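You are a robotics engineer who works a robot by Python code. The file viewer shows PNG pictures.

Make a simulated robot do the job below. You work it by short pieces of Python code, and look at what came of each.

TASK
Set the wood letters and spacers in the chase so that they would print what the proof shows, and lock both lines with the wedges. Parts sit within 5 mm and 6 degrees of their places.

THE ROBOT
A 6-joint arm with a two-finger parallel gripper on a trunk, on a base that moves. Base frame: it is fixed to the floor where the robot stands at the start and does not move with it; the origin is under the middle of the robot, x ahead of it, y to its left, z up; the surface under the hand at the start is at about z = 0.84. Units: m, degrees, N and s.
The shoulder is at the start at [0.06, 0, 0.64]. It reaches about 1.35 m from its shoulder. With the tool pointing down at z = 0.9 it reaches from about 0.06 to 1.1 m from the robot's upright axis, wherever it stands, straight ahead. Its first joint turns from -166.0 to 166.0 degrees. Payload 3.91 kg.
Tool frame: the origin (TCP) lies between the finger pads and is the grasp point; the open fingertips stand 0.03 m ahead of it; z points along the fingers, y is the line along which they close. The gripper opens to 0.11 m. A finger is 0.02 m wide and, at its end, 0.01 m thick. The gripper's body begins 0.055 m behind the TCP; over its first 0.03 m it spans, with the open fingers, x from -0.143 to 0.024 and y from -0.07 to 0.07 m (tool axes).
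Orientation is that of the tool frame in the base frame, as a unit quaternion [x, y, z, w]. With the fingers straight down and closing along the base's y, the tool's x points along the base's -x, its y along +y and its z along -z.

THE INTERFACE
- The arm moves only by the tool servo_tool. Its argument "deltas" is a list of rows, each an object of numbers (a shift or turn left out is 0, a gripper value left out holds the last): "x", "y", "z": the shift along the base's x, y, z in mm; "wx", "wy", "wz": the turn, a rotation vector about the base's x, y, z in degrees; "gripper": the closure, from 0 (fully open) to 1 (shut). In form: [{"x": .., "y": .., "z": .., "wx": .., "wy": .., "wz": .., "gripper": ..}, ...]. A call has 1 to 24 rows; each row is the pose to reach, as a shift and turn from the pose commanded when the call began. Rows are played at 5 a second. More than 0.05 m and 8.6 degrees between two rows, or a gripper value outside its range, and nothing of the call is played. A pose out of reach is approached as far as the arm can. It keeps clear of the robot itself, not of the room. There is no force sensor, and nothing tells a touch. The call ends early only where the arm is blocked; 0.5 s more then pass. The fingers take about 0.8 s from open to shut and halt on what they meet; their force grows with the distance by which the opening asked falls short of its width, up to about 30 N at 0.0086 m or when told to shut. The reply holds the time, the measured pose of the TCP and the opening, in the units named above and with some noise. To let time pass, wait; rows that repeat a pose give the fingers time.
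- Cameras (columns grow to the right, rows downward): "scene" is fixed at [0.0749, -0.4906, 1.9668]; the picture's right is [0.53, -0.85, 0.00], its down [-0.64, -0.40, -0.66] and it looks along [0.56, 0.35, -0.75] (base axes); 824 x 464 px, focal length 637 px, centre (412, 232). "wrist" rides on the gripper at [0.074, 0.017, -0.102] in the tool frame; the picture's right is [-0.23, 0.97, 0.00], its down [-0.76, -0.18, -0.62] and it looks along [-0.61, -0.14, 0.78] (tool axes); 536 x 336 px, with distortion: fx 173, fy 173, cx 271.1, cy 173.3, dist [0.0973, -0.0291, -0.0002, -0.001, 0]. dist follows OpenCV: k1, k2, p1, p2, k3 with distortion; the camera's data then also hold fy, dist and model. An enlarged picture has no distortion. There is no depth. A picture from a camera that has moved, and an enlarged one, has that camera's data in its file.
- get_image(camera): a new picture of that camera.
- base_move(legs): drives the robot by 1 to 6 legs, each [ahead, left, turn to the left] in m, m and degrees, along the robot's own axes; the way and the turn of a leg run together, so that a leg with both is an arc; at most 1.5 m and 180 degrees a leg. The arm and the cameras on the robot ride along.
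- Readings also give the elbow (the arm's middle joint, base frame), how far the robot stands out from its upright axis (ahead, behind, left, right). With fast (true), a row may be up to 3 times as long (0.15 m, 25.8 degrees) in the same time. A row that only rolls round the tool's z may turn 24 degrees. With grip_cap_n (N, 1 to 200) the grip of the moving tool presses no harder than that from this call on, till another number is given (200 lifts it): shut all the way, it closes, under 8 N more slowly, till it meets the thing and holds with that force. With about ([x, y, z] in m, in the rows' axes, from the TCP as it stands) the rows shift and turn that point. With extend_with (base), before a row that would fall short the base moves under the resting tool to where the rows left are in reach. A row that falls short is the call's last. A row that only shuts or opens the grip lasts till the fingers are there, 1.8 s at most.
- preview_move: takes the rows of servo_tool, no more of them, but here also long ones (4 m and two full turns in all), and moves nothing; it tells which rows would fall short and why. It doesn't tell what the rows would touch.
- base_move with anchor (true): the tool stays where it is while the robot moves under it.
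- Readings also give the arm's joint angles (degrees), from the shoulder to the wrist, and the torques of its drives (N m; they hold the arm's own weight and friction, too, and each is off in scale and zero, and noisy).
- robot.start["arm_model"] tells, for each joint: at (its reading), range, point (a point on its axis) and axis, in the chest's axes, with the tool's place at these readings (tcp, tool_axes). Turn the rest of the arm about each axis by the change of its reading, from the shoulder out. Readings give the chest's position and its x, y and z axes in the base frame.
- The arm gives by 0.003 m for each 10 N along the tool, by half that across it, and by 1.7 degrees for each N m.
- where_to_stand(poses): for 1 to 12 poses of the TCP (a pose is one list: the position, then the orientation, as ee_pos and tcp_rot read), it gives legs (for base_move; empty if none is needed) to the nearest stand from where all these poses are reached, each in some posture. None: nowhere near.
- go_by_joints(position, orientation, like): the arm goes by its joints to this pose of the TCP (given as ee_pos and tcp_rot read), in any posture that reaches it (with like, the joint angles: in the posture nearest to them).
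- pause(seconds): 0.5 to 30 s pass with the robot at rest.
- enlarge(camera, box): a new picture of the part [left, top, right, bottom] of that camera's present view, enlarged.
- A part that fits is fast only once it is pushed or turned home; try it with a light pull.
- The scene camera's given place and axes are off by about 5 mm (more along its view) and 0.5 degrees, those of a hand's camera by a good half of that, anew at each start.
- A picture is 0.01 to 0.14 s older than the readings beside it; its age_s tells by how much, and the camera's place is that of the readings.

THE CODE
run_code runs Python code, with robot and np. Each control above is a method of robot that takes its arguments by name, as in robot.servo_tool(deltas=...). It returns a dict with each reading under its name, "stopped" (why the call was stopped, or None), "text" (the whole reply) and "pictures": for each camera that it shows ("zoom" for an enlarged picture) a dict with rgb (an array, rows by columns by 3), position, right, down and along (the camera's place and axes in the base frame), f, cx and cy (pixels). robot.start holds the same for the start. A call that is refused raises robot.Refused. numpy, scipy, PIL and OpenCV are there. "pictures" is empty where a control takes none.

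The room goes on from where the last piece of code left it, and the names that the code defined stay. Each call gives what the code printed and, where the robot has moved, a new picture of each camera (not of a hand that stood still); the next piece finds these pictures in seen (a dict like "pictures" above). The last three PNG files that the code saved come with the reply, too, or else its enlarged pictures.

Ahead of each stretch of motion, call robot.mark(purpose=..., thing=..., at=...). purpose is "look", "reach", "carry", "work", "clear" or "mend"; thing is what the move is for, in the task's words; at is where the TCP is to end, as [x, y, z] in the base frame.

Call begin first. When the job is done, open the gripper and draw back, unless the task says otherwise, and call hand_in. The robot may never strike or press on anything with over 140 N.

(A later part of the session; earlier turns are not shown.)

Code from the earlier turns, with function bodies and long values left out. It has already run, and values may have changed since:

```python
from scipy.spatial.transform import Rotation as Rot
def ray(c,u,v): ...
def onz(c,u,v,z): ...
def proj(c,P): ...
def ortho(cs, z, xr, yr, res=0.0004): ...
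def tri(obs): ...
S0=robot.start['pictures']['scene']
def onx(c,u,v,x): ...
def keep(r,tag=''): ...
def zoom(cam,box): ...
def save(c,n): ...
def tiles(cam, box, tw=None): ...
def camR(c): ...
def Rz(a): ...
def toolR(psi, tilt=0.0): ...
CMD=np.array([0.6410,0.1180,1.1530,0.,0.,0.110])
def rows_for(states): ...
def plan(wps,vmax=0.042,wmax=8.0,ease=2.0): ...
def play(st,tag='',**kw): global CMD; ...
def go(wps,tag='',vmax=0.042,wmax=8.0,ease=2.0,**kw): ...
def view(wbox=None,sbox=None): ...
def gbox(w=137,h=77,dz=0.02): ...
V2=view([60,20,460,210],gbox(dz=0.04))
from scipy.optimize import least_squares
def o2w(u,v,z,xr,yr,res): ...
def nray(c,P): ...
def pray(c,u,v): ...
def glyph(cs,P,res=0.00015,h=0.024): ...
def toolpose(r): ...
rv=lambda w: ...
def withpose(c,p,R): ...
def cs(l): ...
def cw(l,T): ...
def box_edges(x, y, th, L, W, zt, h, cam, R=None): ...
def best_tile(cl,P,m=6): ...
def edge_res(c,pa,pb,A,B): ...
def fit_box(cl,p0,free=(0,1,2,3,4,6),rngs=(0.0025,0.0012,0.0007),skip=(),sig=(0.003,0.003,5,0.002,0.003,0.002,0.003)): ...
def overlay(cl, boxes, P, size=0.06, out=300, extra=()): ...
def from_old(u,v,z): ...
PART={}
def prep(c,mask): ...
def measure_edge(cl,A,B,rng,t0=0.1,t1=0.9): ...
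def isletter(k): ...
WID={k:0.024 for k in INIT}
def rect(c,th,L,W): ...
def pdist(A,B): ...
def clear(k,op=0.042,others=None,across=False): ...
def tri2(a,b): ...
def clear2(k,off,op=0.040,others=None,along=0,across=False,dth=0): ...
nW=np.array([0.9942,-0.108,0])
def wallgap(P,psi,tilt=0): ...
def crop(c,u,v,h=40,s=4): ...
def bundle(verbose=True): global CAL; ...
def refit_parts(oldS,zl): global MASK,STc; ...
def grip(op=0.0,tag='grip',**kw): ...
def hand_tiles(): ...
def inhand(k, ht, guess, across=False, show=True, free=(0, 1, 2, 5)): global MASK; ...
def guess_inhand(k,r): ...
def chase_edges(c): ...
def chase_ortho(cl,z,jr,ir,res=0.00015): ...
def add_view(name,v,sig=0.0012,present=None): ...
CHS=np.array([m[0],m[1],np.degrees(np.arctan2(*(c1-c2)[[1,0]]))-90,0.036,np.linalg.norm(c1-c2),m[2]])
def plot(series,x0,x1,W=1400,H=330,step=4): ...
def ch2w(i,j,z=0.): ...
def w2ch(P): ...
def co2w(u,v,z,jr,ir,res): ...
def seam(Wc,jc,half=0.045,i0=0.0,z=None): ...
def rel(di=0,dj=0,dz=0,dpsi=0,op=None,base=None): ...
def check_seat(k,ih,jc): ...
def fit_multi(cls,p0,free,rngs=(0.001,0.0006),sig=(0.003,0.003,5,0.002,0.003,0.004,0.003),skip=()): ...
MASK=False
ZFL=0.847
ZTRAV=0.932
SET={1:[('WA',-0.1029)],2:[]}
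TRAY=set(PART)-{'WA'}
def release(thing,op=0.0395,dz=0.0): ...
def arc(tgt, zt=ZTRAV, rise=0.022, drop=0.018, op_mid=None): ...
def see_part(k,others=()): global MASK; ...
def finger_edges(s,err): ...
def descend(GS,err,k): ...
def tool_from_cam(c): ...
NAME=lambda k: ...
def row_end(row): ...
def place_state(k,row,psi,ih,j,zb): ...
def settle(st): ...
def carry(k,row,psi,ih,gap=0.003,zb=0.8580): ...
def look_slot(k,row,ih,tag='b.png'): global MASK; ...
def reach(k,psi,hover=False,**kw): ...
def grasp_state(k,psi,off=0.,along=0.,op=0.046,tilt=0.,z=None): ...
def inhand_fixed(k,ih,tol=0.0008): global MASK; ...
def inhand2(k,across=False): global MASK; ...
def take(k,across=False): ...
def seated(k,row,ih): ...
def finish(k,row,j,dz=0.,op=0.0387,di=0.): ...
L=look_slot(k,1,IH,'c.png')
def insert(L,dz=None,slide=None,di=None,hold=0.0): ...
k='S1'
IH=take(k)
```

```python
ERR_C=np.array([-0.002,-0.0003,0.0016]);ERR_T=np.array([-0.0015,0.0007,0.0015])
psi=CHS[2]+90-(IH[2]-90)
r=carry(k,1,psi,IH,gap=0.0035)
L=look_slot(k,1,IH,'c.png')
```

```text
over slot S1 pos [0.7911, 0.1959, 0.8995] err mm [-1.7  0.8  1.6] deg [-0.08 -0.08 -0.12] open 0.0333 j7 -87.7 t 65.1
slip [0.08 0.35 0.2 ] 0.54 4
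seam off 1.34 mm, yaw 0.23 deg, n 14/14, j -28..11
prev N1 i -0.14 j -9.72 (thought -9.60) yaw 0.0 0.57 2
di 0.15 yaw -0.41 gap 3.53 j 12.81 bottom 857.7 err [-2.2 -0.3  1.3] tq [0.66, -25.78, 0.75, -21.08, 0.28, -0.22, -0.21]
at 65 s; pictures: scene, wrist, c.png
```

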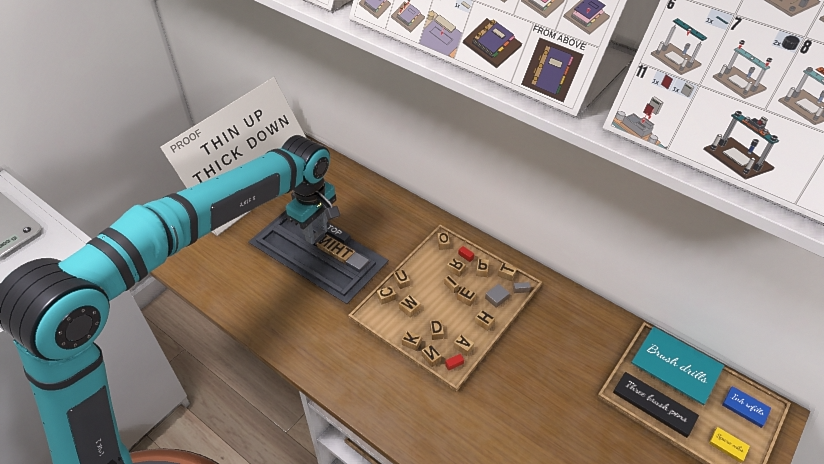

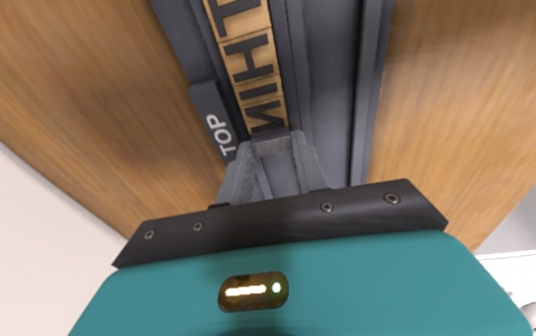

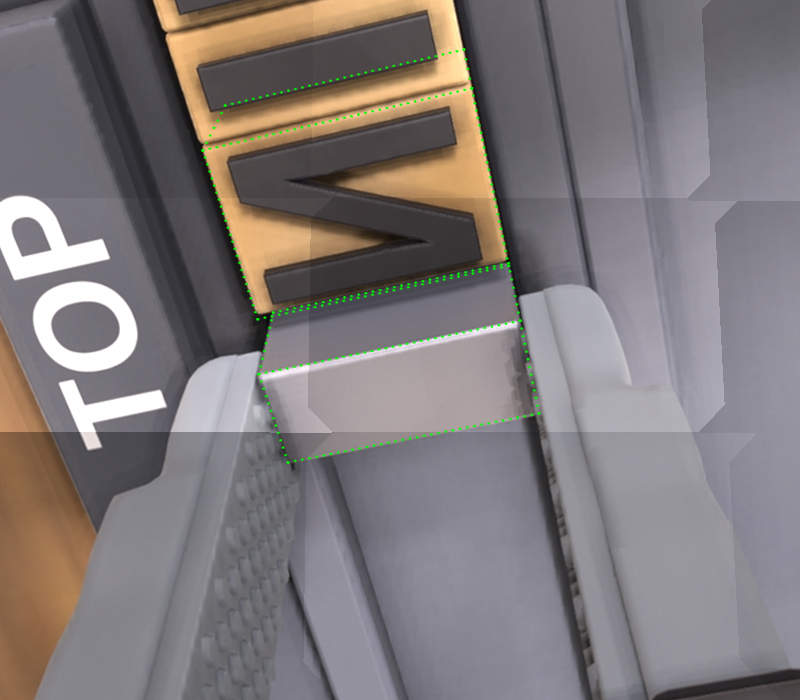

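```python
r=insert(L,slide=-(L['gap']+0.0012),di=L['di']-0.0003)
S_=seated(k,1,IH)
```

```text
insert pos [0.7905, 0.1919, 0.8909] err mm [-1.8  1.5  3.4] deg [ 0.08 -0.08  0.04] open 0.0333 j7 -88.7 t 66.4
slip [0.15 0.34 0.37] 0.46 4
seam off 0.91 mm, yaw 0.31 deg, n 13/13, j -31..5
seated S1 i -0.10 j 9.36 (packed 9.40) bottom 848.4 tq [2.87, -25.46, 1.0, -20.92, -0.23, 0.01, -0.22]
at 66 s; pictures: scene, wrist, b.png
```

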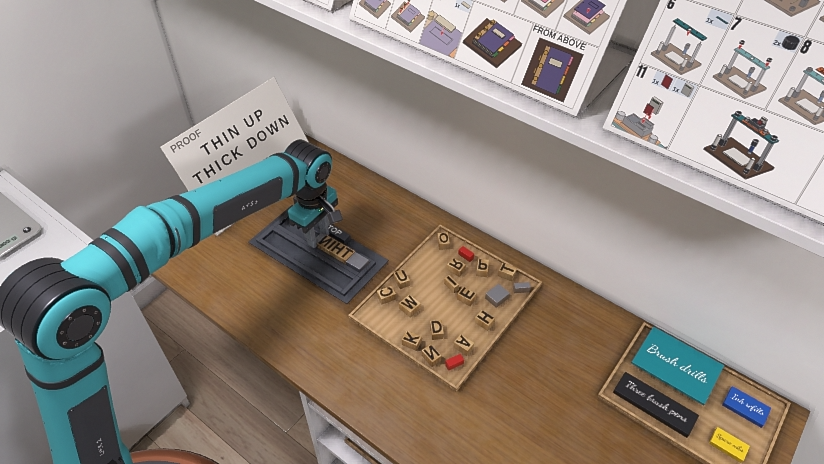

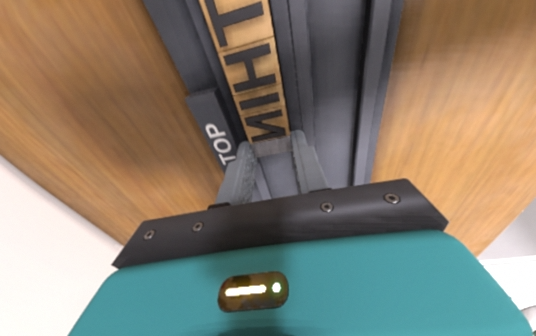

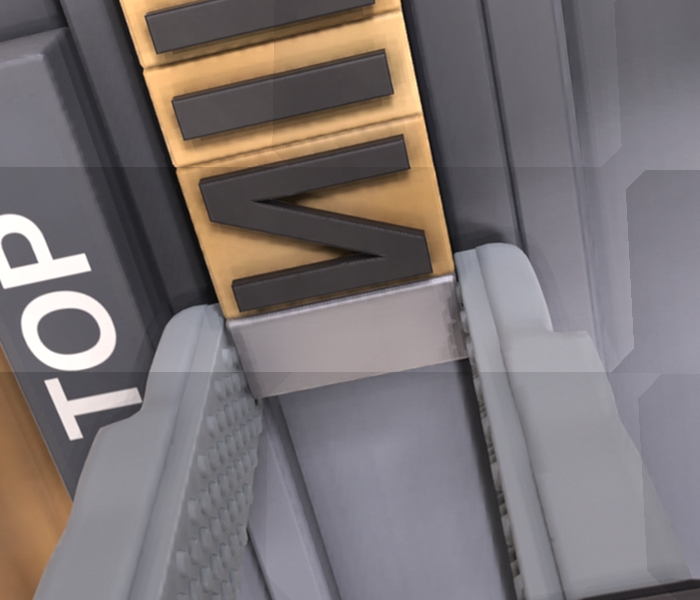

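```python
Sc=withpose(S0,*CAL['S']);T0=CAL['T']['V0']
s=464/150;l=370-824/s/2
for uv in [(531,272),(570,215),(570,178),(556,165)]:
    p,d=ray(Sc,l+uv[0]/s,130+uv[1]/s)
    print(uv,[ (T0[1].T@(p+d*((T0[0][2]+h)-p[2])/d[2]-T0[0])).round(3).tolist() for h in (0.055,0.075,0.095,0.115)])
T1_=CAL['T']['V1']
save(overlay(cs([dict(V1_scene) for V1_scene in [V2['scene']]]),[],CAL['T']['V2'][0]+[0.08,0,0.1],0.35,500),'a.png')
E=[]
for hw in (0.03,0.045):
    C=[T0[0]+T0[1]@np.array([x,y,z]) for z in(-0.06,-0.10) for x,y in((-0.143,hw),(-0.143,-hw),(-0.10,-hw),(-0.10,hw))]
    E+=[(C[i],C[(i+1)%4]) for i in range(4)]+[(C[4+i],C[4+(i+1)%4]) for i in range(4)]
save(overlay([Sc],[],T0[0]+[0.08,0,0.08],0.3,700,extra=E[8:]),'a.png')
```

```text
(531, 272) [[-0.1, -0.019, -0.055], [-0.084, -0.029, -0.075], [-0.069, -0.038, -0.095], [-0.053, -0.048, -0.115]]
(570, 215) [[-0.148, -0.015, -0.055], [-0.131, -0.024, -0.075], [-0.113, -0.034, -0.095], [-0.096, -0.044, -0.115]]
(570, 178) [[-0.172, 0.0, -0.055], [-0.155, -0.01, -0.075], [-0.137, -0.02, -0.095], [-0.119, -0.031, -0.115]]
(556, 165) [[-0.177, 0.012, -0.055], [-0.159, 0.002, -0.075], [-0.141, -0.009, -0.095], [-0.123, -0.02, -0.115]]
at 66 s; pictures: a.png
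```

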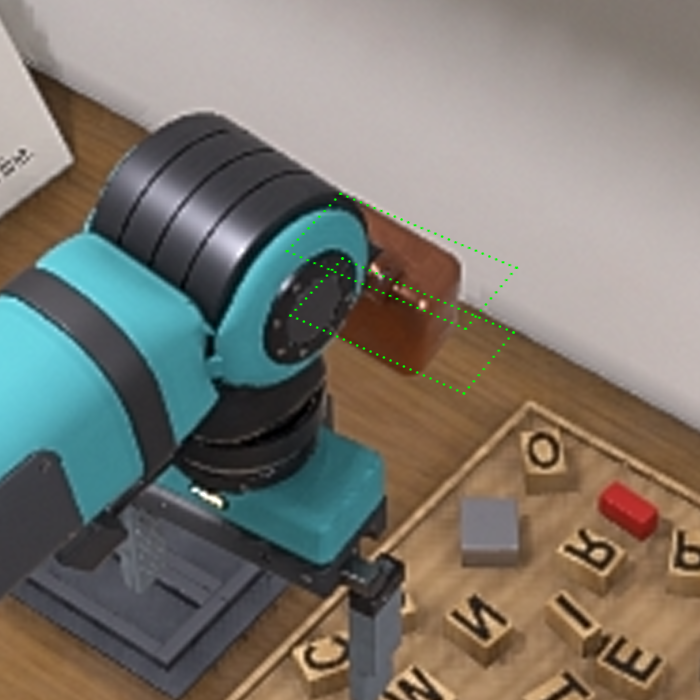

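```python
CHS[0]+=0.0008;CHS[2]+=0.2;ERR_C[0]+=0.0008
def prev(s):
    st=[CMD+(np.array(s)-CMD)*f for f in np.linspace(0.125,1,8)];st=[np.r_[x[:2],max(x[2],0.93) if i<7 else x[2],x[3:]] for i,x in enumerate(st)]
    return robot.preview_move(deltas=rows_for(st))['text']
k='U';psiU=PART[k][2]+90;print(psiU,prev(grasp_state(k,psiU)),clear2(k,0,0.046,TRAY))
finish('S1',1,0.0094,op=0.0385,dz=-0.001)
GS=reach(k,psiU)
IH=take(k)
```

```text
146.8401271345939 every row is in reach [(42.0, 'C'), (17.8, 'W')]
release S1 pos [0.7902, 0.1898, 0.889] err mm [-2.1 -0.6  2.5] deg [ 0.08  0.08 -0.12] open 0.0382 j7 -88.8 t 67.2
down U pos [0.795, -0.0346, 0.8868] err mm [-2.2 -0.4  0.1] deg [ 0.14  0.08 -0.08] open 0.0463 j7 -167.5 t 70.9
grip U pos [0.7964, -0.0334, 0.8876] err mm [-0.8  0.8  0.9] deg [-0.14 -0.08 -0.08] open 0.0333 j7 -167.3 t 71.8
tq [0.07, -28.45, 1.03, -20.08, 0.04, -0.2, -0.13]
in hand U [  0.22   0.1  -20.65] yaw 89.96 0.72 6 guess [  1.2  -0.1 -20.3] 90.0
at 72 s; pictures: scene, wrist, b.png
```

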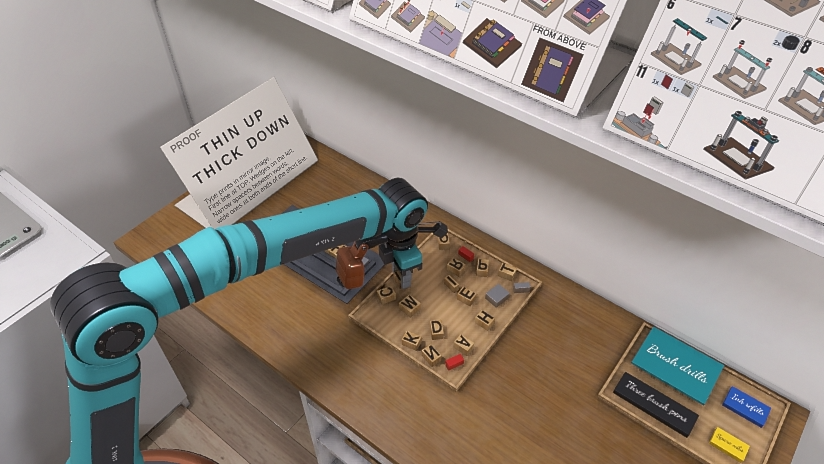

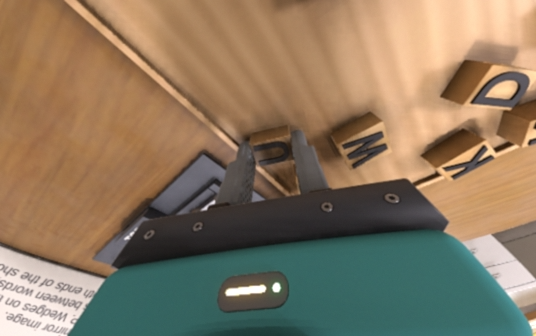

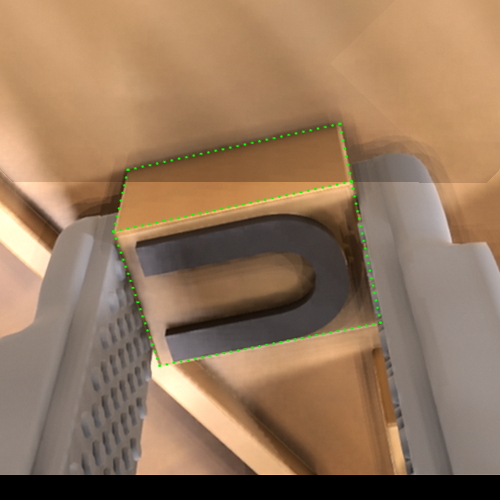

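```python
psi=CHS[2]+90-(IH[2]-90)
r=carry(k,1,psi,IH,gap=0.0035)
L=look_slot(k,1,IH,'c.png')
```

```text
over slot U pos [0.7948, 0.2112, 0.8986] err mm [0.8 0.1 1.5] deg [ 0.08 -0.08  0.18] open 0.0333 j7 -86.7 t 75.5
slip [0.04 0.36 0.45] 0.44 4
seam off 1.53 mm, yaw 0.16 deg, n 14/14, j -9..30
prev S1 i -0.17 j 9.45 (thought 9.40) yaw 0.0 0.54 4
di -0.82 yaw -0.01 gap 2.94 j 31.39 bottom 857.3 err [-0.5 -0.9  0.9] tq [0.62, -26.18, 1.02, -21.38, 0.2, -0.07, -0.2]
at 75 s; pictures: scene, wrist, c.png
```

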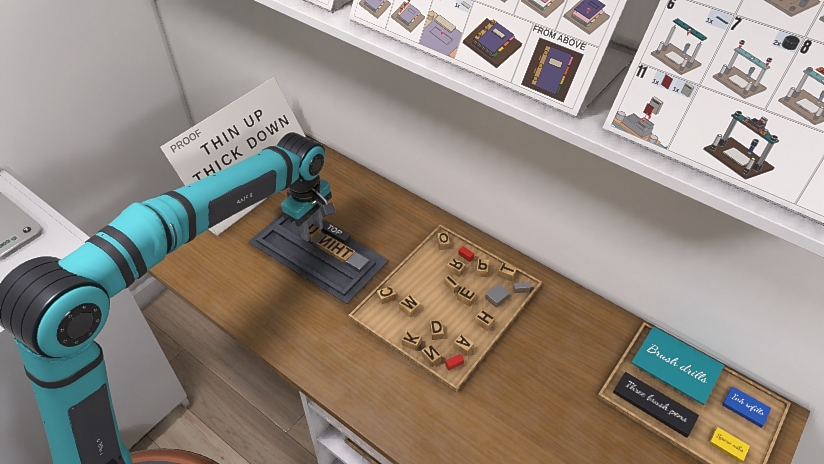

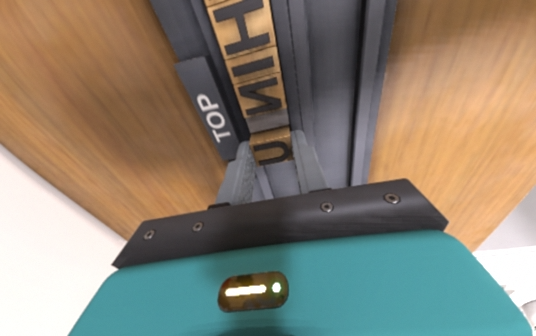

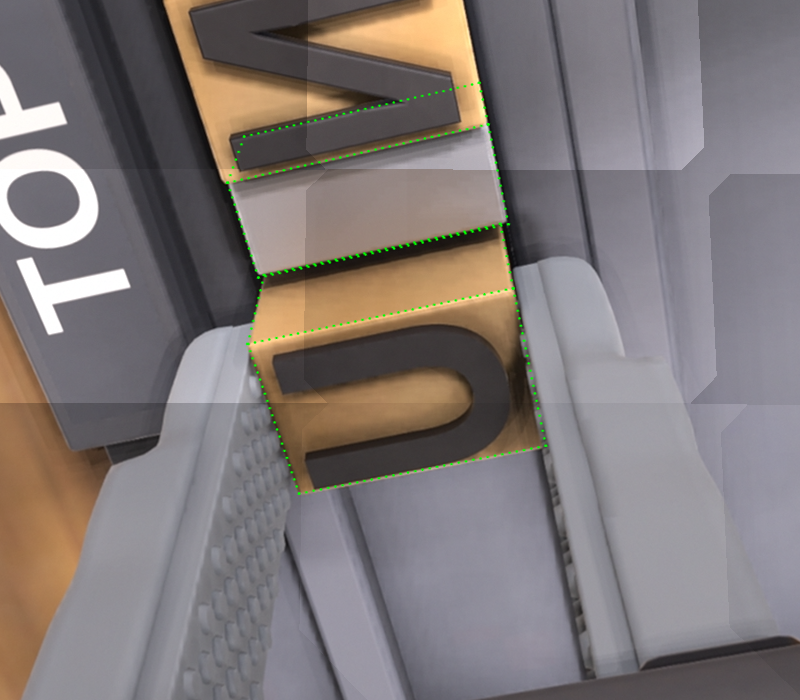

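```python
r=insert(L,slide=-(L['gap']+0.0013),di=L['di']-0.0001,dz=ZFL-0.0002-L['zb'])
S_=seated(k,1,IH)
```

```text
insert pos [0.7929, 0.2086, 0.8929] err mm [0.1 1.6 6.3] deg [0.25 0.07 0.02] open 0.0339 j7 -87.0 t 77.0
slip [ 1.7  -0.44 -1.14] 1.19 4
seam off 1.03 mm, yaw 0.06 deg, n 12/12, j -10..23
seated U i -1.25 j 30.30 (packed 28.40) bottom 852.5 tq [1.94, -19.94, 0.64, -14.72, -0.28, 0.06, -0.23]
at 77 s; pictures: scene, wrist, b.png
```

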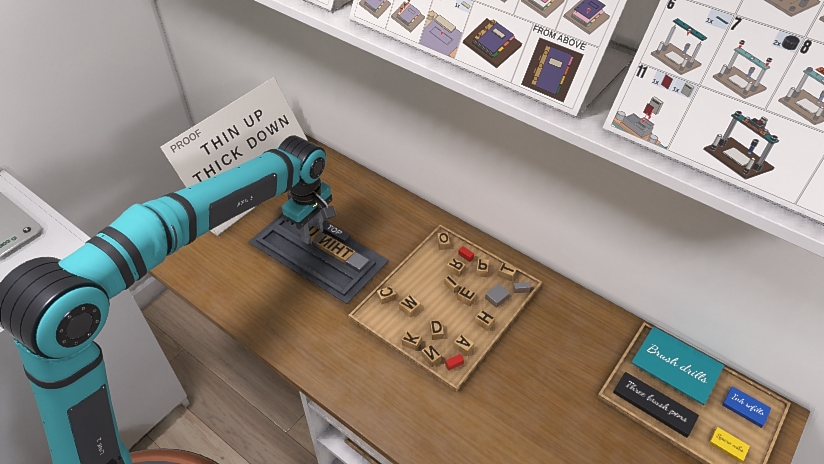

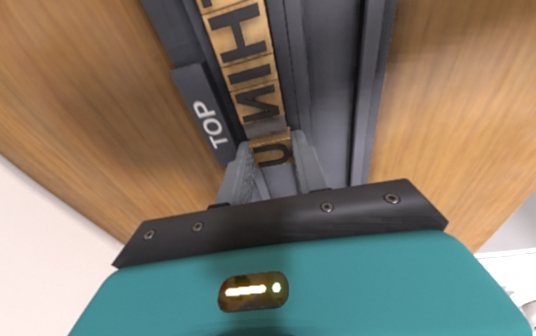

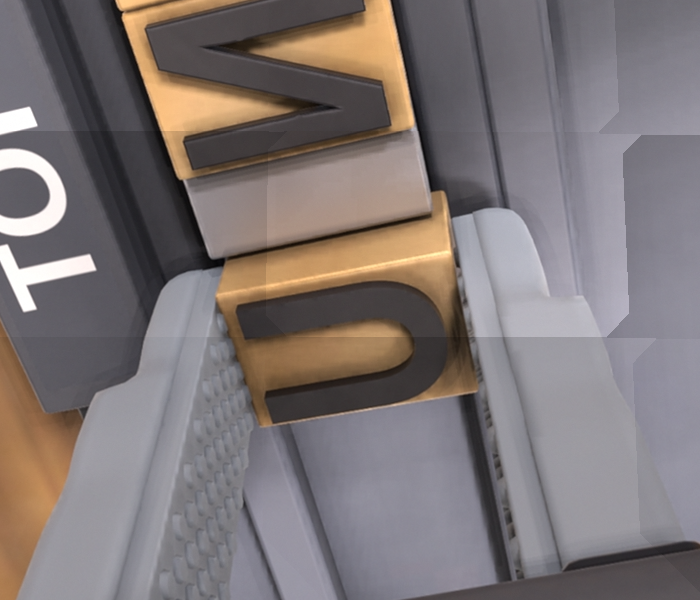

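```python
robot.mark(purpose='mend',thing='letter U',at=[float(x) for x in CMD[:3]+[0.001,0.002,0.009]])
r=play([rel(0,0.001,0.005),rel(0.0006,0.0028,0.009)],'lift')
def fit6(k,ih,rng=(0.0025,0.0012,0.0006)):
    # free pose of the held part, upright hand frame
    global MASK
    cl=cw(hand_tiles(),(np.zeros(3),toolR(0,CMD[4])));MASK=isletter(k);cam=cl[0]['position'];x=np.zeros(6);c0=np.array([ih[0],ih[1],ih[5]])
    E0=[e for e in box_edges(*ih,cam) if e[2][0]!='b']
    def tf(x): R=rv(x[3:]);return {n:(c0+x[:3]+R@(A-c0),c0+x[:3]+R@(B-c0)) for A,B,n in E0}
    for rg in rng:
        M={n:measure_edge(cl,A,B,rg,0.08,0.6 if n[0]=='v' else 0.92) for n,(A,B) in tf(x).items()};M={n:m for n,m in M.items() if m is not None and m[3]>0.03}
        f=lambda x:np.concatenate([x/[0.003,0.0005,0.003,0.03,0.08,0.03]*0.5]+[edge_res(*m[:3],*tf(x)[n])/0.00015*min(1,m[3]/0.15) for n,m in M.items()])
        s=least_squares(f,x,loss='cauchy',x_scale=[1e-3]*3+[0.02]*3);x=s.x
    MASK=False;print('moved in hand',(x[:3]*1e3).round(2),np.degrees(x[3:]).round(2),len(M),np.sqrt(np.mean(s.fun**2)).round(2))
    return x,overlay(cl,[],c0-[0,0,0.008],0.075,600,extra=list(tf(x).values()))
x6,im=fit6(k,IH)
sv=cs(tiles('scene',gbox(dz=-0.01)))
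save(np.hstack([im,overlay(sv,[],CMD[:3]-[0,0,0.03],0.09,600)]),'b.png')
L=look_slot(k,1,IH,'c.png')
```

```text
lift pos [0.7922, 0.2093, 0.896] err mm [-1.4 -0.4  0.4] deg [0.   0.   0.18] open 0.0333 j7 -86.8 t 77.9
moved in hand [ 1.07 -0.45  1.66] [ 1.55 -1.42 -0.52] 6 1.19
slip [ 1.63 -0.39 -1.41] 1.38 4
seam off 1.02 mm, yaw 0.04 deg, n 12/12, j -9..24
prev S1 i -0.36 j 8.82 (thought 9.40) yaw 0.0 0.63 4
di 0.91 yaw -1.30 gap 3.47 j 31.29 bottom 855.2 err [-2.2 -1.   0.3] tq [-0.03, -26.06, 0.86, -21.49, 0.24, -0.05, -0.14]
at 78 s; pictures: scene, wrist, b.png, c.png
```

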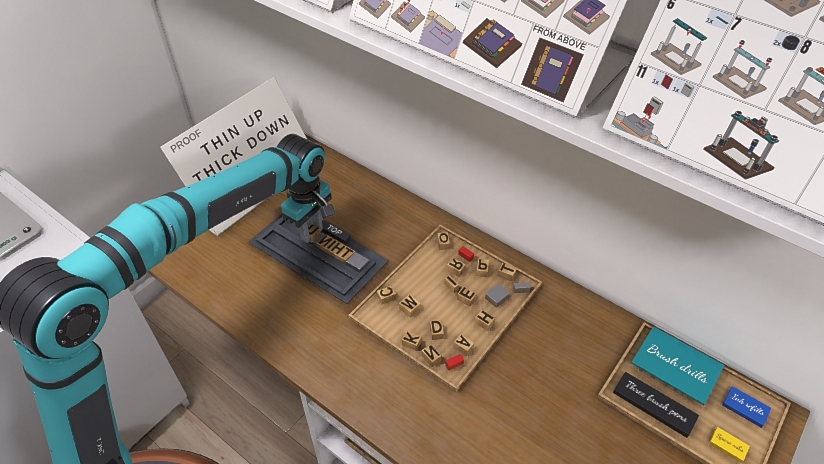

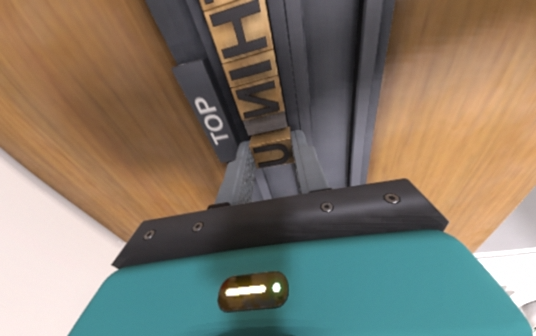

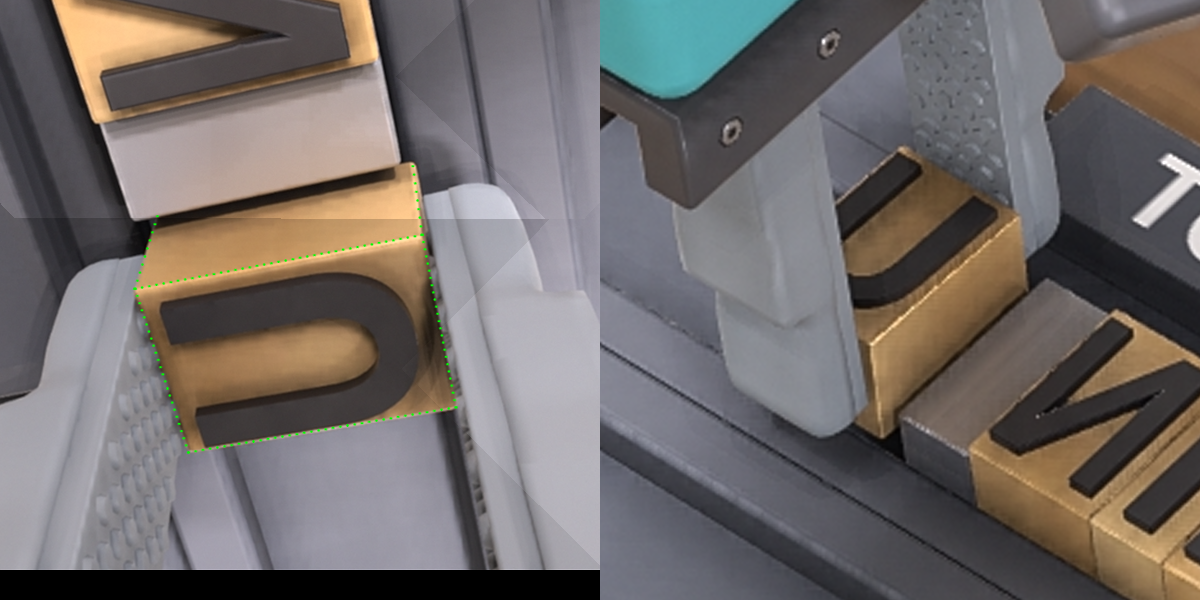

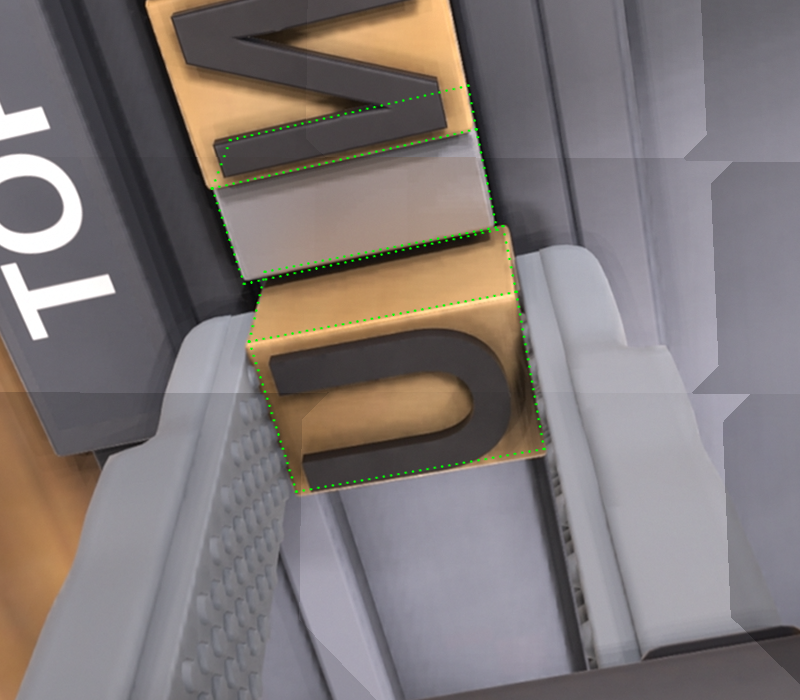

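```python
IH=IH.copy();IH[0]=0.0016;IH[1]=0.0003;IH[2]=89.5;IH[5]=-0.0190
def inhand_fixed(k,ih,tol=0.0008):
    global MASK
    cl=cw(hand_tiles(),(np.zeros(3),toolR(0,CMD[4])));MASK=isletter(k)
    q,e,n=fit_box(cl,ih,free=(0,1,2),rngs=(0.0012,0.0006),skip=('b','v'),sig=(0.001,0.0004,1,0.002,0.003,0.001,0.003));MASK=False
    print('slip',((q-ih)[:3]*[1e3,1e3,1]).round(2),round(e,2),n)
    return ih
r=play([rel(0.0016,-0.0005,-0.0005,0.4)],'align')
L=look_slot(k,1,IH,'c.png')
```

```text
align pos [0.794, 0.2099, 0.8967] err mm [-1.1  0.8  1.6] deg [ 0.    0.   -0.22] open 0.0333 j7 -86.8 t 78.6
slip [ 0.51  0.03 -0.32] 1.12 4
seam off 0.95 mm, yaw 0.28 deg, n 12/13, j -9..27
prev S1 i -0.02 j 9.16 (thought 9.40) yaw -0.0 0.56 4
di 0.05 yaw -0.61 gap 3.24 j 31.39 bottom 857.6 err [-2.3 -0.2  1.5] tq [0.05, -25.36, 0.91, -21.04, 0.21, -0.12, -0.16]
at 79 s; pictures: scene, wrist, c.png
```

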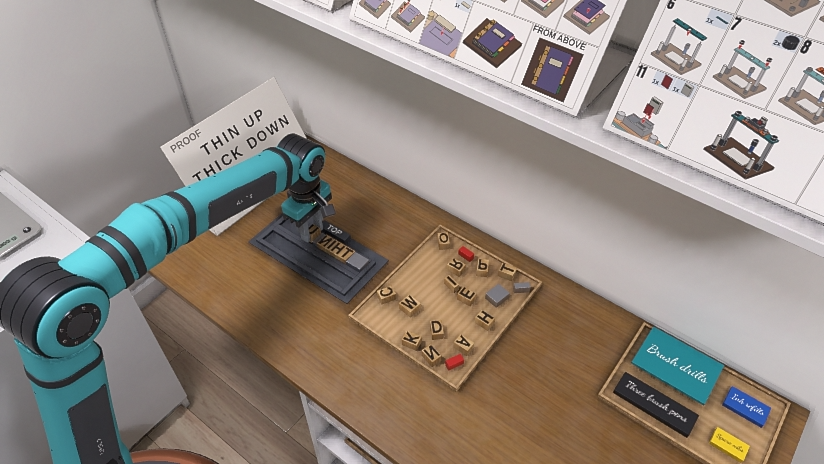

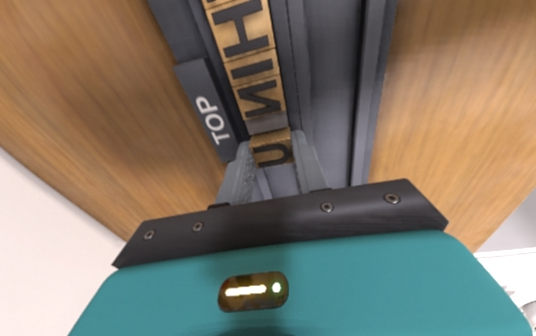

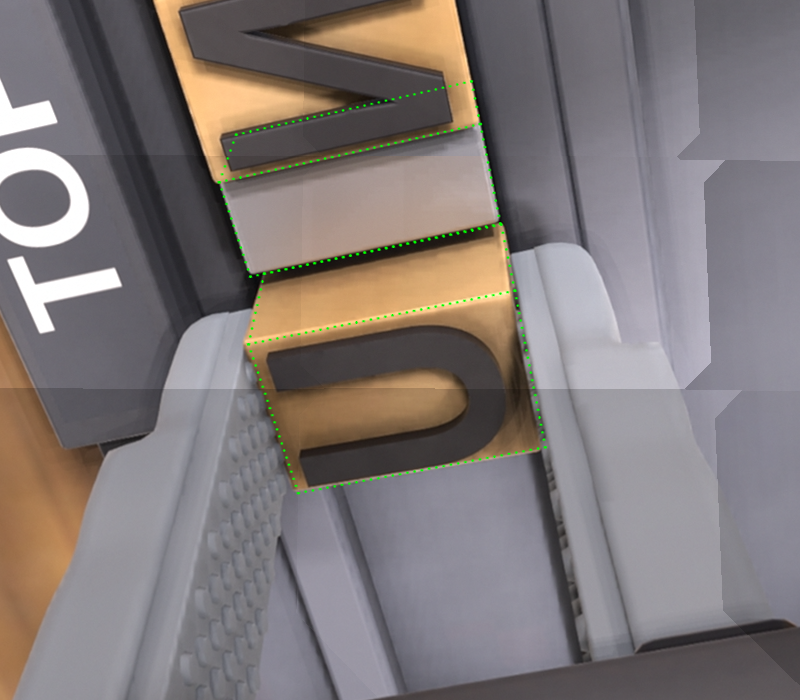

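```python
robot.mark(purpose='carry',thing='letter U',at=[float(x) for x in CMD[:3]+[0,-0.004,-0.0095]])
L['yaw']=-0.45
r=insert(L,slide=-(L['gap']+0.0008),di=0.0002,dz=-0.0096)
S_=seated(k,1,IH)
```

```text
insert pos [0.7933, 0.2067, 0.887] err mm [-1.7  1.7  1.5] deg [ 0.24 -0.09 -0.18] open 0.0333 j7 -87.6 t 79.8
slip [-0.27  0.01 -0.41] 0.57 3
seam off 0.08 mm, yaw 0.24 deg, n 12/12, j -12..21
seated U i 0.31 j 28.37 (packed 28.40) bottom 848.3 tq [1.47, -25.68, 0.96, -20.32, -0.07, -0.14, -0.2]
at 80 s; pictures: scene, wrist, b.png
```

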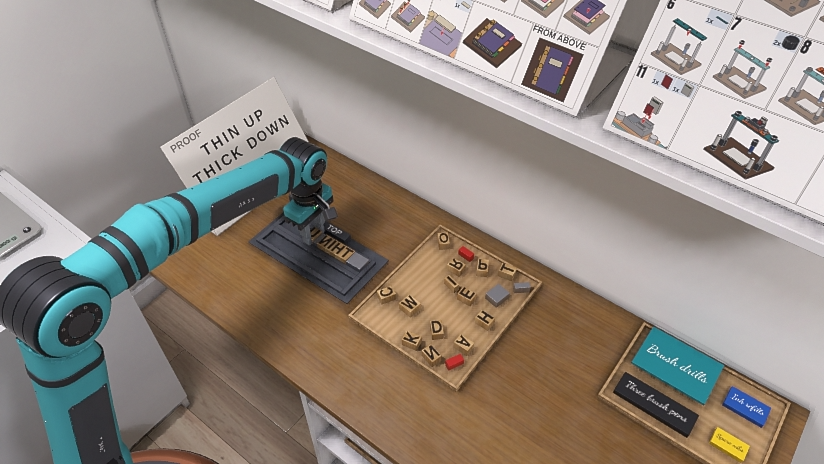

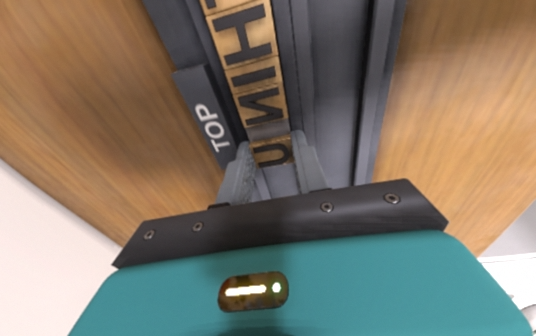

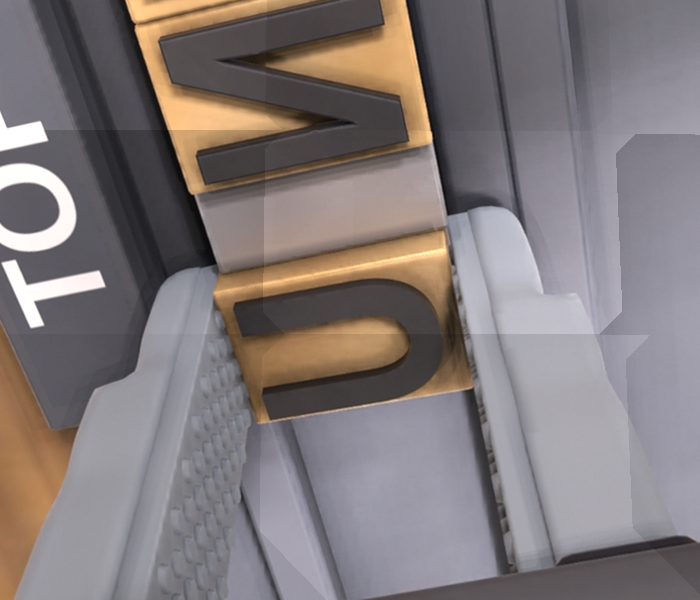

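```python
HULL=np.array([[x,y,z] for x in(-0.146,-0.09) for y in(-0.04,0.07) for z in(-0.055,-0.115)]+[[sx*0.026,s*0.060,z] for s in(1,-1) for sx in (1,-1) for z in(-0.052,-0.11)]+[[0.074+a,0.017+b,z] for a in(-.02,.022) for b in(-.02,.02) for z in(-0.09,-0.13)])
PA=np.array([0.689,0.411,0.84]);PB=np.array([1.022,0.367,0.84]);nP=np.cross(PB-PA,[0.0157,0.1183,0.2055]);nP/=np.linalg.norm(nP);nP*=np.sign(-nP[1])
def gaps(st):
    w=p_=low=1e9
    for s in np.atleast_2d(st):
        R=toolR(s[3],s[4]);P=s[:3]+HULL@R.T;wr=s[:3]+R@[0,0,-0.205]
        w=min(w,(1.033-P@nW).min(),1.033-wr@nW-0.06);p_=min(p_,((P-PA)@nP).min());low=min(low,P[:,2].min())
    return dict(wall=round(w*1e3),proof=round(p_*1e3),lowest=round(low,3))
def arc(tgt,zt=ZTRAV,rise=0.022,drop=0.018,bow=(0,0),turn=(0.18,0.85)):
    a=CMD.copy();b=np.array(tgt,float);d=b-a
    w1=a.copy();w1[2]=max(a[2]+0.004,min(a[2]+rise,zt-0.012))
    w2=a+0.22*d;w2[2]=zt;w3=a+0.78*d;w3[2]=zt;w2[0]-=bow[0];w3[0]-=bow[1]
    w2[3:5]=a[3:5]+turn[0]*d[3:5];w3[3:5]=a[3:5]+turn[1]*d[3:5];w2[5]=w3[5]=b[5]
    w4=b.copy();w4[2]=max(b[2]+0.006,min(b[2]+drop,zt-0.014))
    return [w1,w2,w3,w4,b]
def safe(st,wall=10,proof=12):
    g=gaps(st);print('gaps',g,'rows',len(st))
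    if g['wall']<wall or g['proof']<proof: raise RuntimeError('too close')
    return st
def reach(k,psi,hover=False,bow=(0,0),turn=(0.18,0.85),wall=10,**kw):
    GS=grasp_state(k,psi,**kw);robot.mark(purpose='reach',thing=NAME(k),at=[float(x) for x in GS[:3]+ERR_T])
    h=GS.copy();h[2]+=0.017;st=plan(arc(h,bow=bow,turn=turn))
    if hover: play(safe(settle(st),wall),'hover '+k)
    else:
        m=GS.copy();m[2]+=0.006;play(safe(np.vstack([st,[m,GS]]),wall),'down '+k)
    return GS
def carry(k,row,psi,ih,gap=0.0035,zb=0.8585,bow=(0,0),turn=(0.18,0.85),wall=10,dry=False):
    j=row_end(row)+WID[k]/2
    e=place_state(k,row,psi,ih,j,ZFL);h=place_state(k,row,psi,ih,j+gap,zb)
    st=settle(plan(arc(h,zt=0.936,rise=0.026,drop=0.016,bow=bow,turn=turn)))
    if dry: return gaps(st)
    safe(st,wall);robot.mark(purpose='carry',thing=NAME(k),at=[float(x) for x in e[:3]+ERR_C])
    return play(st,'over slot '+k)
finish('U',1,0.0284,op=0.0385,dz=-0.0008,di=-0.0005)
k='P';print(PART[k],clear2(k,0,0.046,TRAY));GS=reach(k,PART[k][2]-90)
IH=take(k)
psi=CHS[2]-90-(IH[2]-90)
for bow in((0,0),(0.04,0.02),(0.06,0.03)): print(bow,carry(k,1,psi,IH,bow=bow,dry=True))
```

```text
release U pos [0.7934, 0.2048, 0.8879] err mm [-1.1 -0.3  3.2] deg [0.08 0.08 0.23] open 0.0383 j7 -88.2 t 80.5
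[ 9.17404250e-01 -1.70476857e-01  2.02886290e+02  3.37000000e-02
  2.37000000e-02  8.67400000e-01  2.00000000e-02] [(28.2, 'T1'), (11.4, 'Q1')]
gaps {'wall': 36, 'proof': 93, 'lowest': np.float64(0.939)} rows 15
down P pos [0.9183, -0.1708, 0.8869] err mm [-0.6  0.4  0.2] deg [ 0.16  0.03 -0.04] open 0.0454 j7 -139.1 t 84.6
grip P pos [0.9181, -0.1717, 0.8876] err mm [-0.8 -0.5  0.9] deg [ 0.29  0.22 -0.04] open 0.0333 j7 -139.1 t 85.3
tq [-0.79, -40.56, 1.04, -20.68, 0.17, -0.13, -0.16]
in hand P [  1.17   0.1  -20.02] yaw 89.81 0.88 6 guess [  2.1   0.1 -20. ] 90.0
(0, 0) {'wall': 26, 'proof': 127, 'lowest': np.float64(0.949)}
(0.04, 0.02) {'wall': 36, 'proof': 127, 'lowest': np.float64(0.949)}
(0.06, 0.03) {'wall': 36, 'proof': 127, 'lowest': np.float64(0.949)}
at 85 s; pictures: scene, wrist, b.png
```

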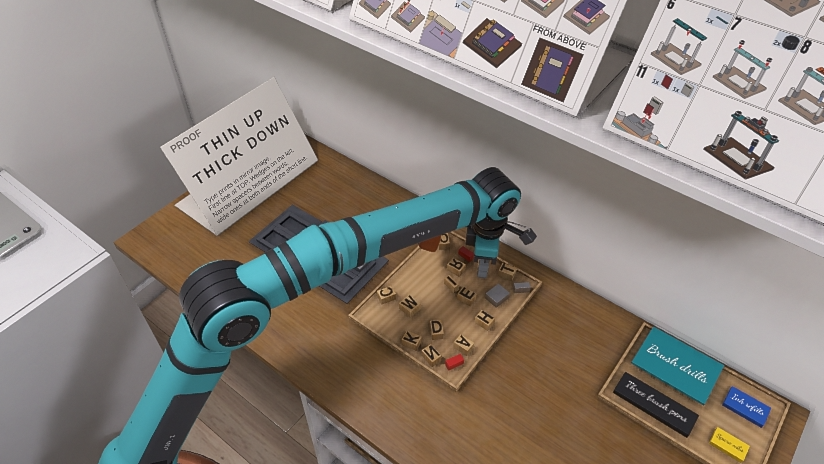

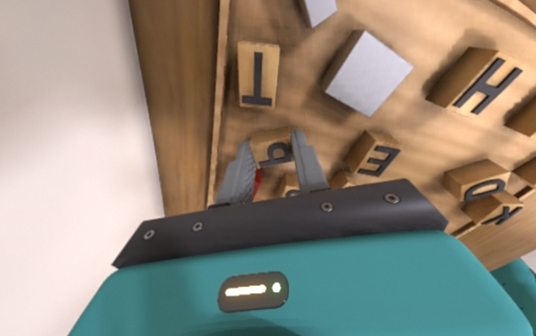

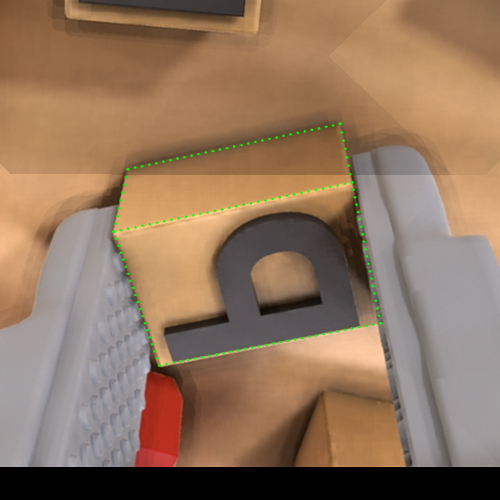

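```python
def rows_for(states):
    Rc=toolR(CMD[3],CMD[4]);rows=[]
    for s in states:
        w=Rot.from_matrix(toolR(s[3],s[4])@Rc.T).as_rotvec(degrees=True);d=(s[:3]-CMD[:3])*1000
        a=np.linalg.norm(w)
        if abs(s[3]-CMD[3])>90 and w[2]*(s[3]-CMD[3])<0: w=w*(a-360)/a
        rows.append(dict(x=float(d[0]),y=float(d[1]),z=float(d[2]),wx=float(w[0]),wy=float(w[1]),wz=float(w[2]),gripper=float(np.clip(1-s[5]/0.11,0,1))))
    return rows
def plan_fit(wps,extra):
    for w in (8.0,8.5,9.5,10.5,11.5,12.5,13.5,15,17):
        st=plan(wps,wmax=w)
        if len(st)+extra<=24: break
    return st,({'fast':True} if w>8.5 else {})
def reach(k,psi,hover=False,bow=(0,0),turn=(0.18,0.85),wall=10,dry=False,**kw):
    GS=grasp_state(k,psi,**kw);h=GS.copy();h[2]+=0.017;st,f=plan_fit(arc(h,bow=bow,turn=turn),1 if hover else 2)
    m=GS.copy();m[2]+=0.006;st=settle(st) if hover else np.vstack([st,[m,GS]])
    if dry: return gaps(st),len(st),f
    safe(st,wall);robot.mark(purpose='reach',thing=NAME(k),at=[float(x) for x in GS[:3]+ERR_T])
    play(st,('hover ' if hover else 'down ')+k,**f)
    return GS
def carry(k,row,psi,ih,gap=0.0035,zb=0.8585,bow=(0,0),turn=(0.18,0.85),wall=10,dry=False):
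    j=row_end(row)+WID[k]/2
    e=place_state(k,row,psi,ih,j,ZFL);h=place_state(k,row,psi,ih,j+gap,zb)
    st,f=plan_fit(arc(h,zt=0.936,rise=0.026,drop=0.016,bow=bow,turn=turn),1);st=settle(st)
    if dry: return gaps(st),len(st),f
    safe(st,wall);robot.mark(purpose='carry',thing=NAME(k),at=[float(x) for x in e[:3]+ERR_C])
    return play(st,'over slot '+k,**f)
print(carry(k,1,psi,IH,bow=(0.03,0.015),gap=0.005,dry=True))
r=carry(k,1,psi,IH,bow=(0.03,0.015),gap=0.005)
L=look_slot(k,1,IH,'c.png')
sv=cs(tiles('scene',gbox(dz=-0.01)));save(overlay(sv,[],CMD[:3]-[0,0.01,0.03],0.12,600),'b.png')
```

```text
({'wall': 36, 'proof': 125, 'lowest': np.float64(0.949)}, 24, {'fast': True})
gaps {'wall': 36, 'proof': 125, 'lowest': np.float64(0.949)} rows 24
over slot P pos [0.7951, 0.2398, 0.8987] err mm [-0.7  1.9  1.8] deg [0.09 0.24 0.28] open 0.033 j7 95.3 t 91.2
slip [ 0.52 -0.27 -0.82] 1.17 4
seam off 2.35 mm, yaw -0.22 deg, n 18/24, j 20..104
prev U i -0.16 j 28.35 (thought 28.40) yaw 0.4 0.21 2
di 2.67 yaw 0.50 gap 7.78 j 60.12 bottom 858.1 err [-3.6  2.6  1.2] tq [0.41, -26.13, 0.92, -20.89, -0.03, -0.17, -0.2]
at 91 s; pictures: scene, wrist, c.png, b.png
```

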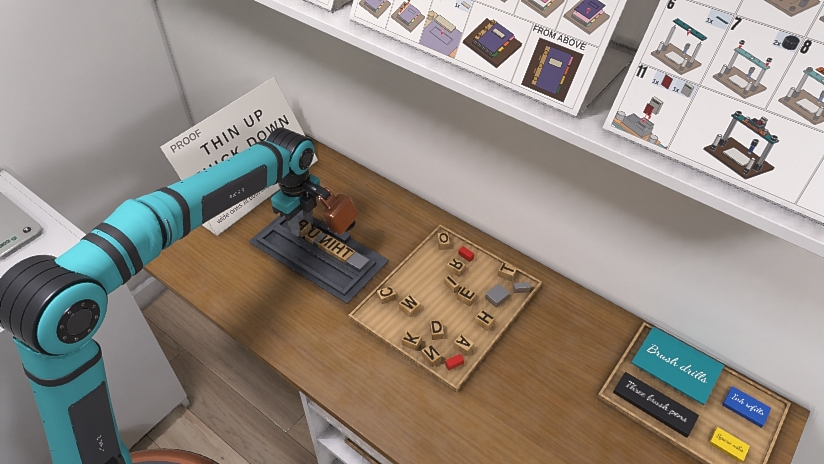

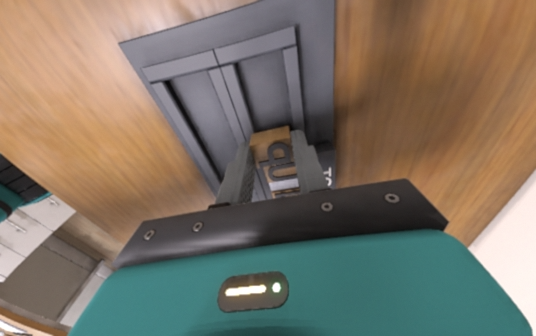

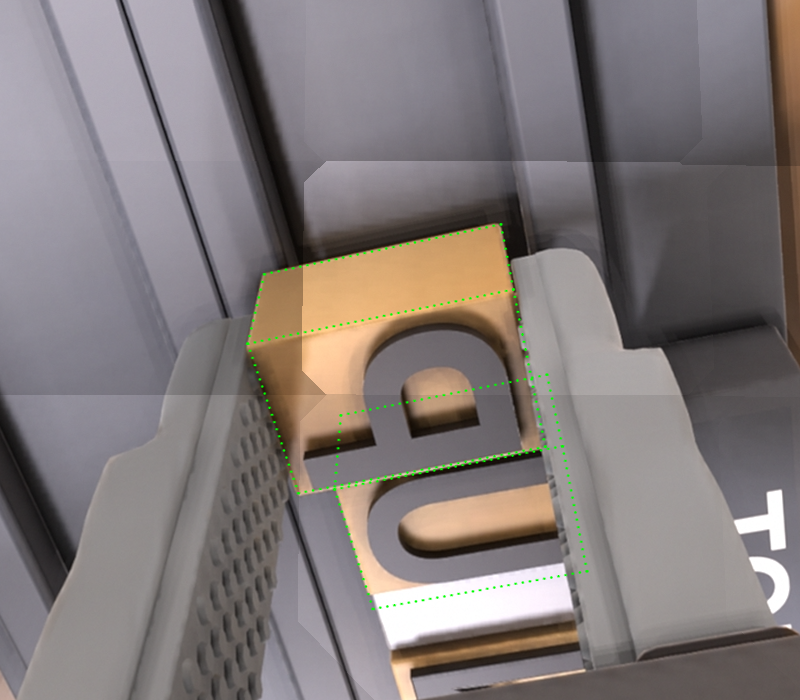

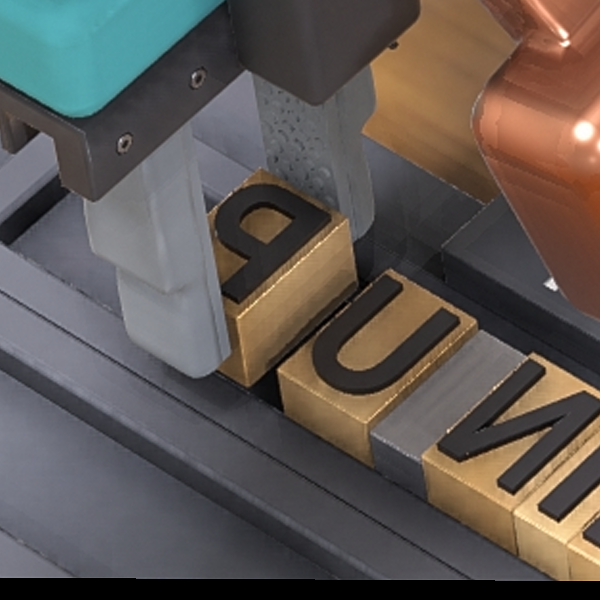

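```python
def align(L,gap=0.003,zb=0.8565,bias=0.):
    dp=-L['yaw'] if abs(L['yaw'])>0.4 else 0;dj=gap-L['gap'];dz=min(0,zb-L['zb'])
    return play([rel(L['di']*0.8+bias,dj*0.8,dz*0.5,dp),rel(L['di']+bias,dj,dz,dp)],'align')
r=align(L,gap=0.0035)
L=look_slot(k,1,IH,'c.png')
sv=cs(tiles('scene',gbox(dz=-0.01)));save(overlay(sv,[],CMD[:3]-[0,0.01,0.03],0.12,600),'b.png')
```

```text
align pos [0.7974, 0.2347, 0.8964] err mm [-0.8  1.2  1.1] deg [0.1  0.4  0.37] open 0.033 j7 95.4 t 91.9
slip [ 0.62  0.3  -0.48] 0.56 3
seam off 2.48 mm, yaw -0.16 deg, n 15/21, j 15..99
prev U i 0.18 j 30.94 (thought 28.40) yaw -1.6 1.2 4
di -0.33 yaw -0.02 gap 0.36 j 55.30 bottom 856.4 err [-3.2  2.   1.1] tq [0.32, -26.25, 1.2, -20.74, -0.02, -0.17, -0.19]
at 92 s; pictures: scene, wrist, c.png, b.png
```

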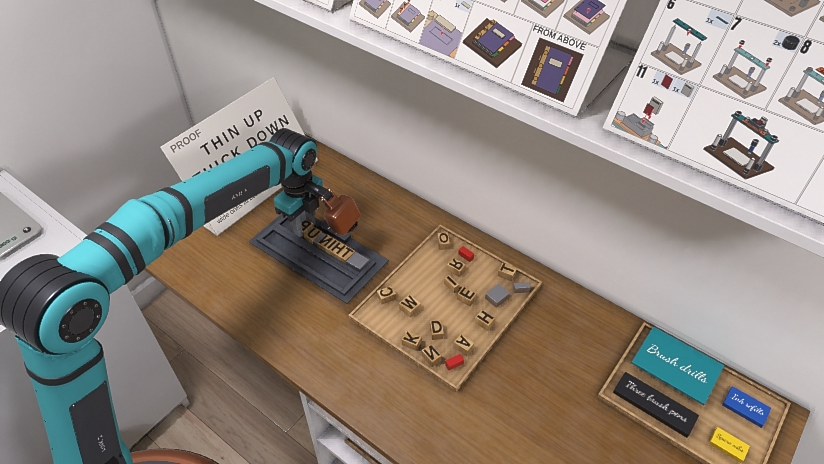

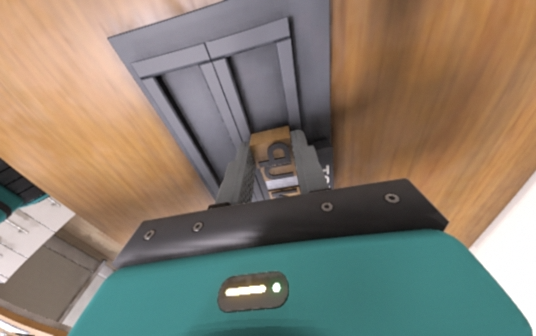

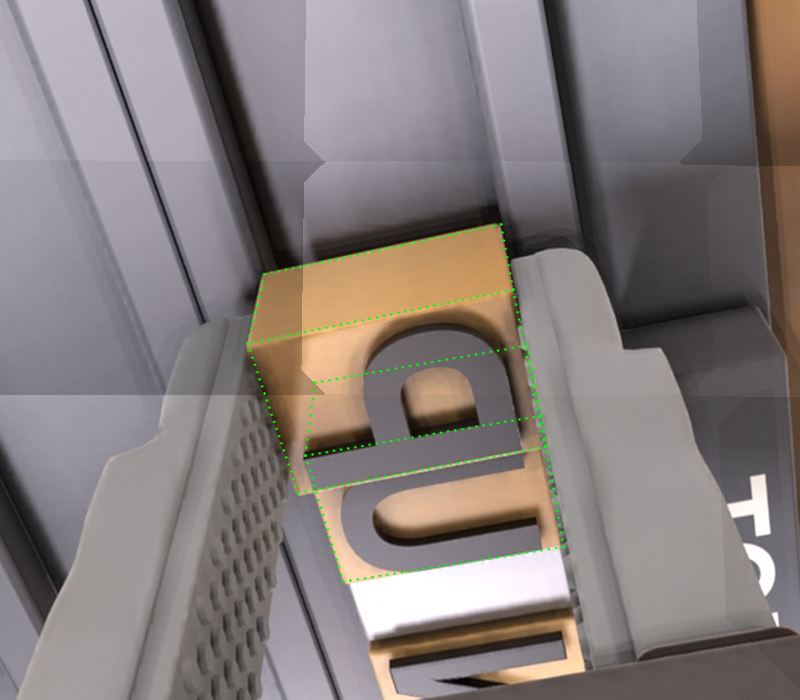

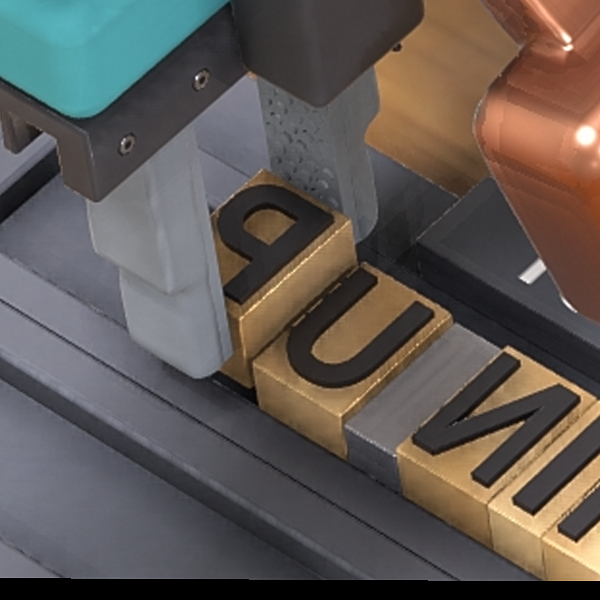

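```python
L['gap']=0.0008
r=insert(L,slide=-0.0015,di=-0.0003)
S_=seated(k,1,IH)
sv=cs(tiles('scene',gbox(dz=-0.01)));save(overlay(sv,[],CMD[:3]-[0,0.01,0.03],0.12,600),'c.png')
```

```text
insert pos [0.7975, 0.2322, 0.8865] err mm [-0.3  0.2  0.3] deg [ 0.32 -0.01 -0.11] open 0.033 j7 95.6 t 93.1
slip [ 0.55 -0.21 -0.72] 1.02 4
seam off -0.39 mm, yaw 0.03 deg, n 4/8, j 15..33
seated P i 3.83 j 52.71 (packed 52.40) bottom 846.8 tq [0.76, -26.81, 0.72, -21.1, -0.08, 0.11, -0.23]
at 93 s; pictures: scene, wrist, b.png, c.png
```

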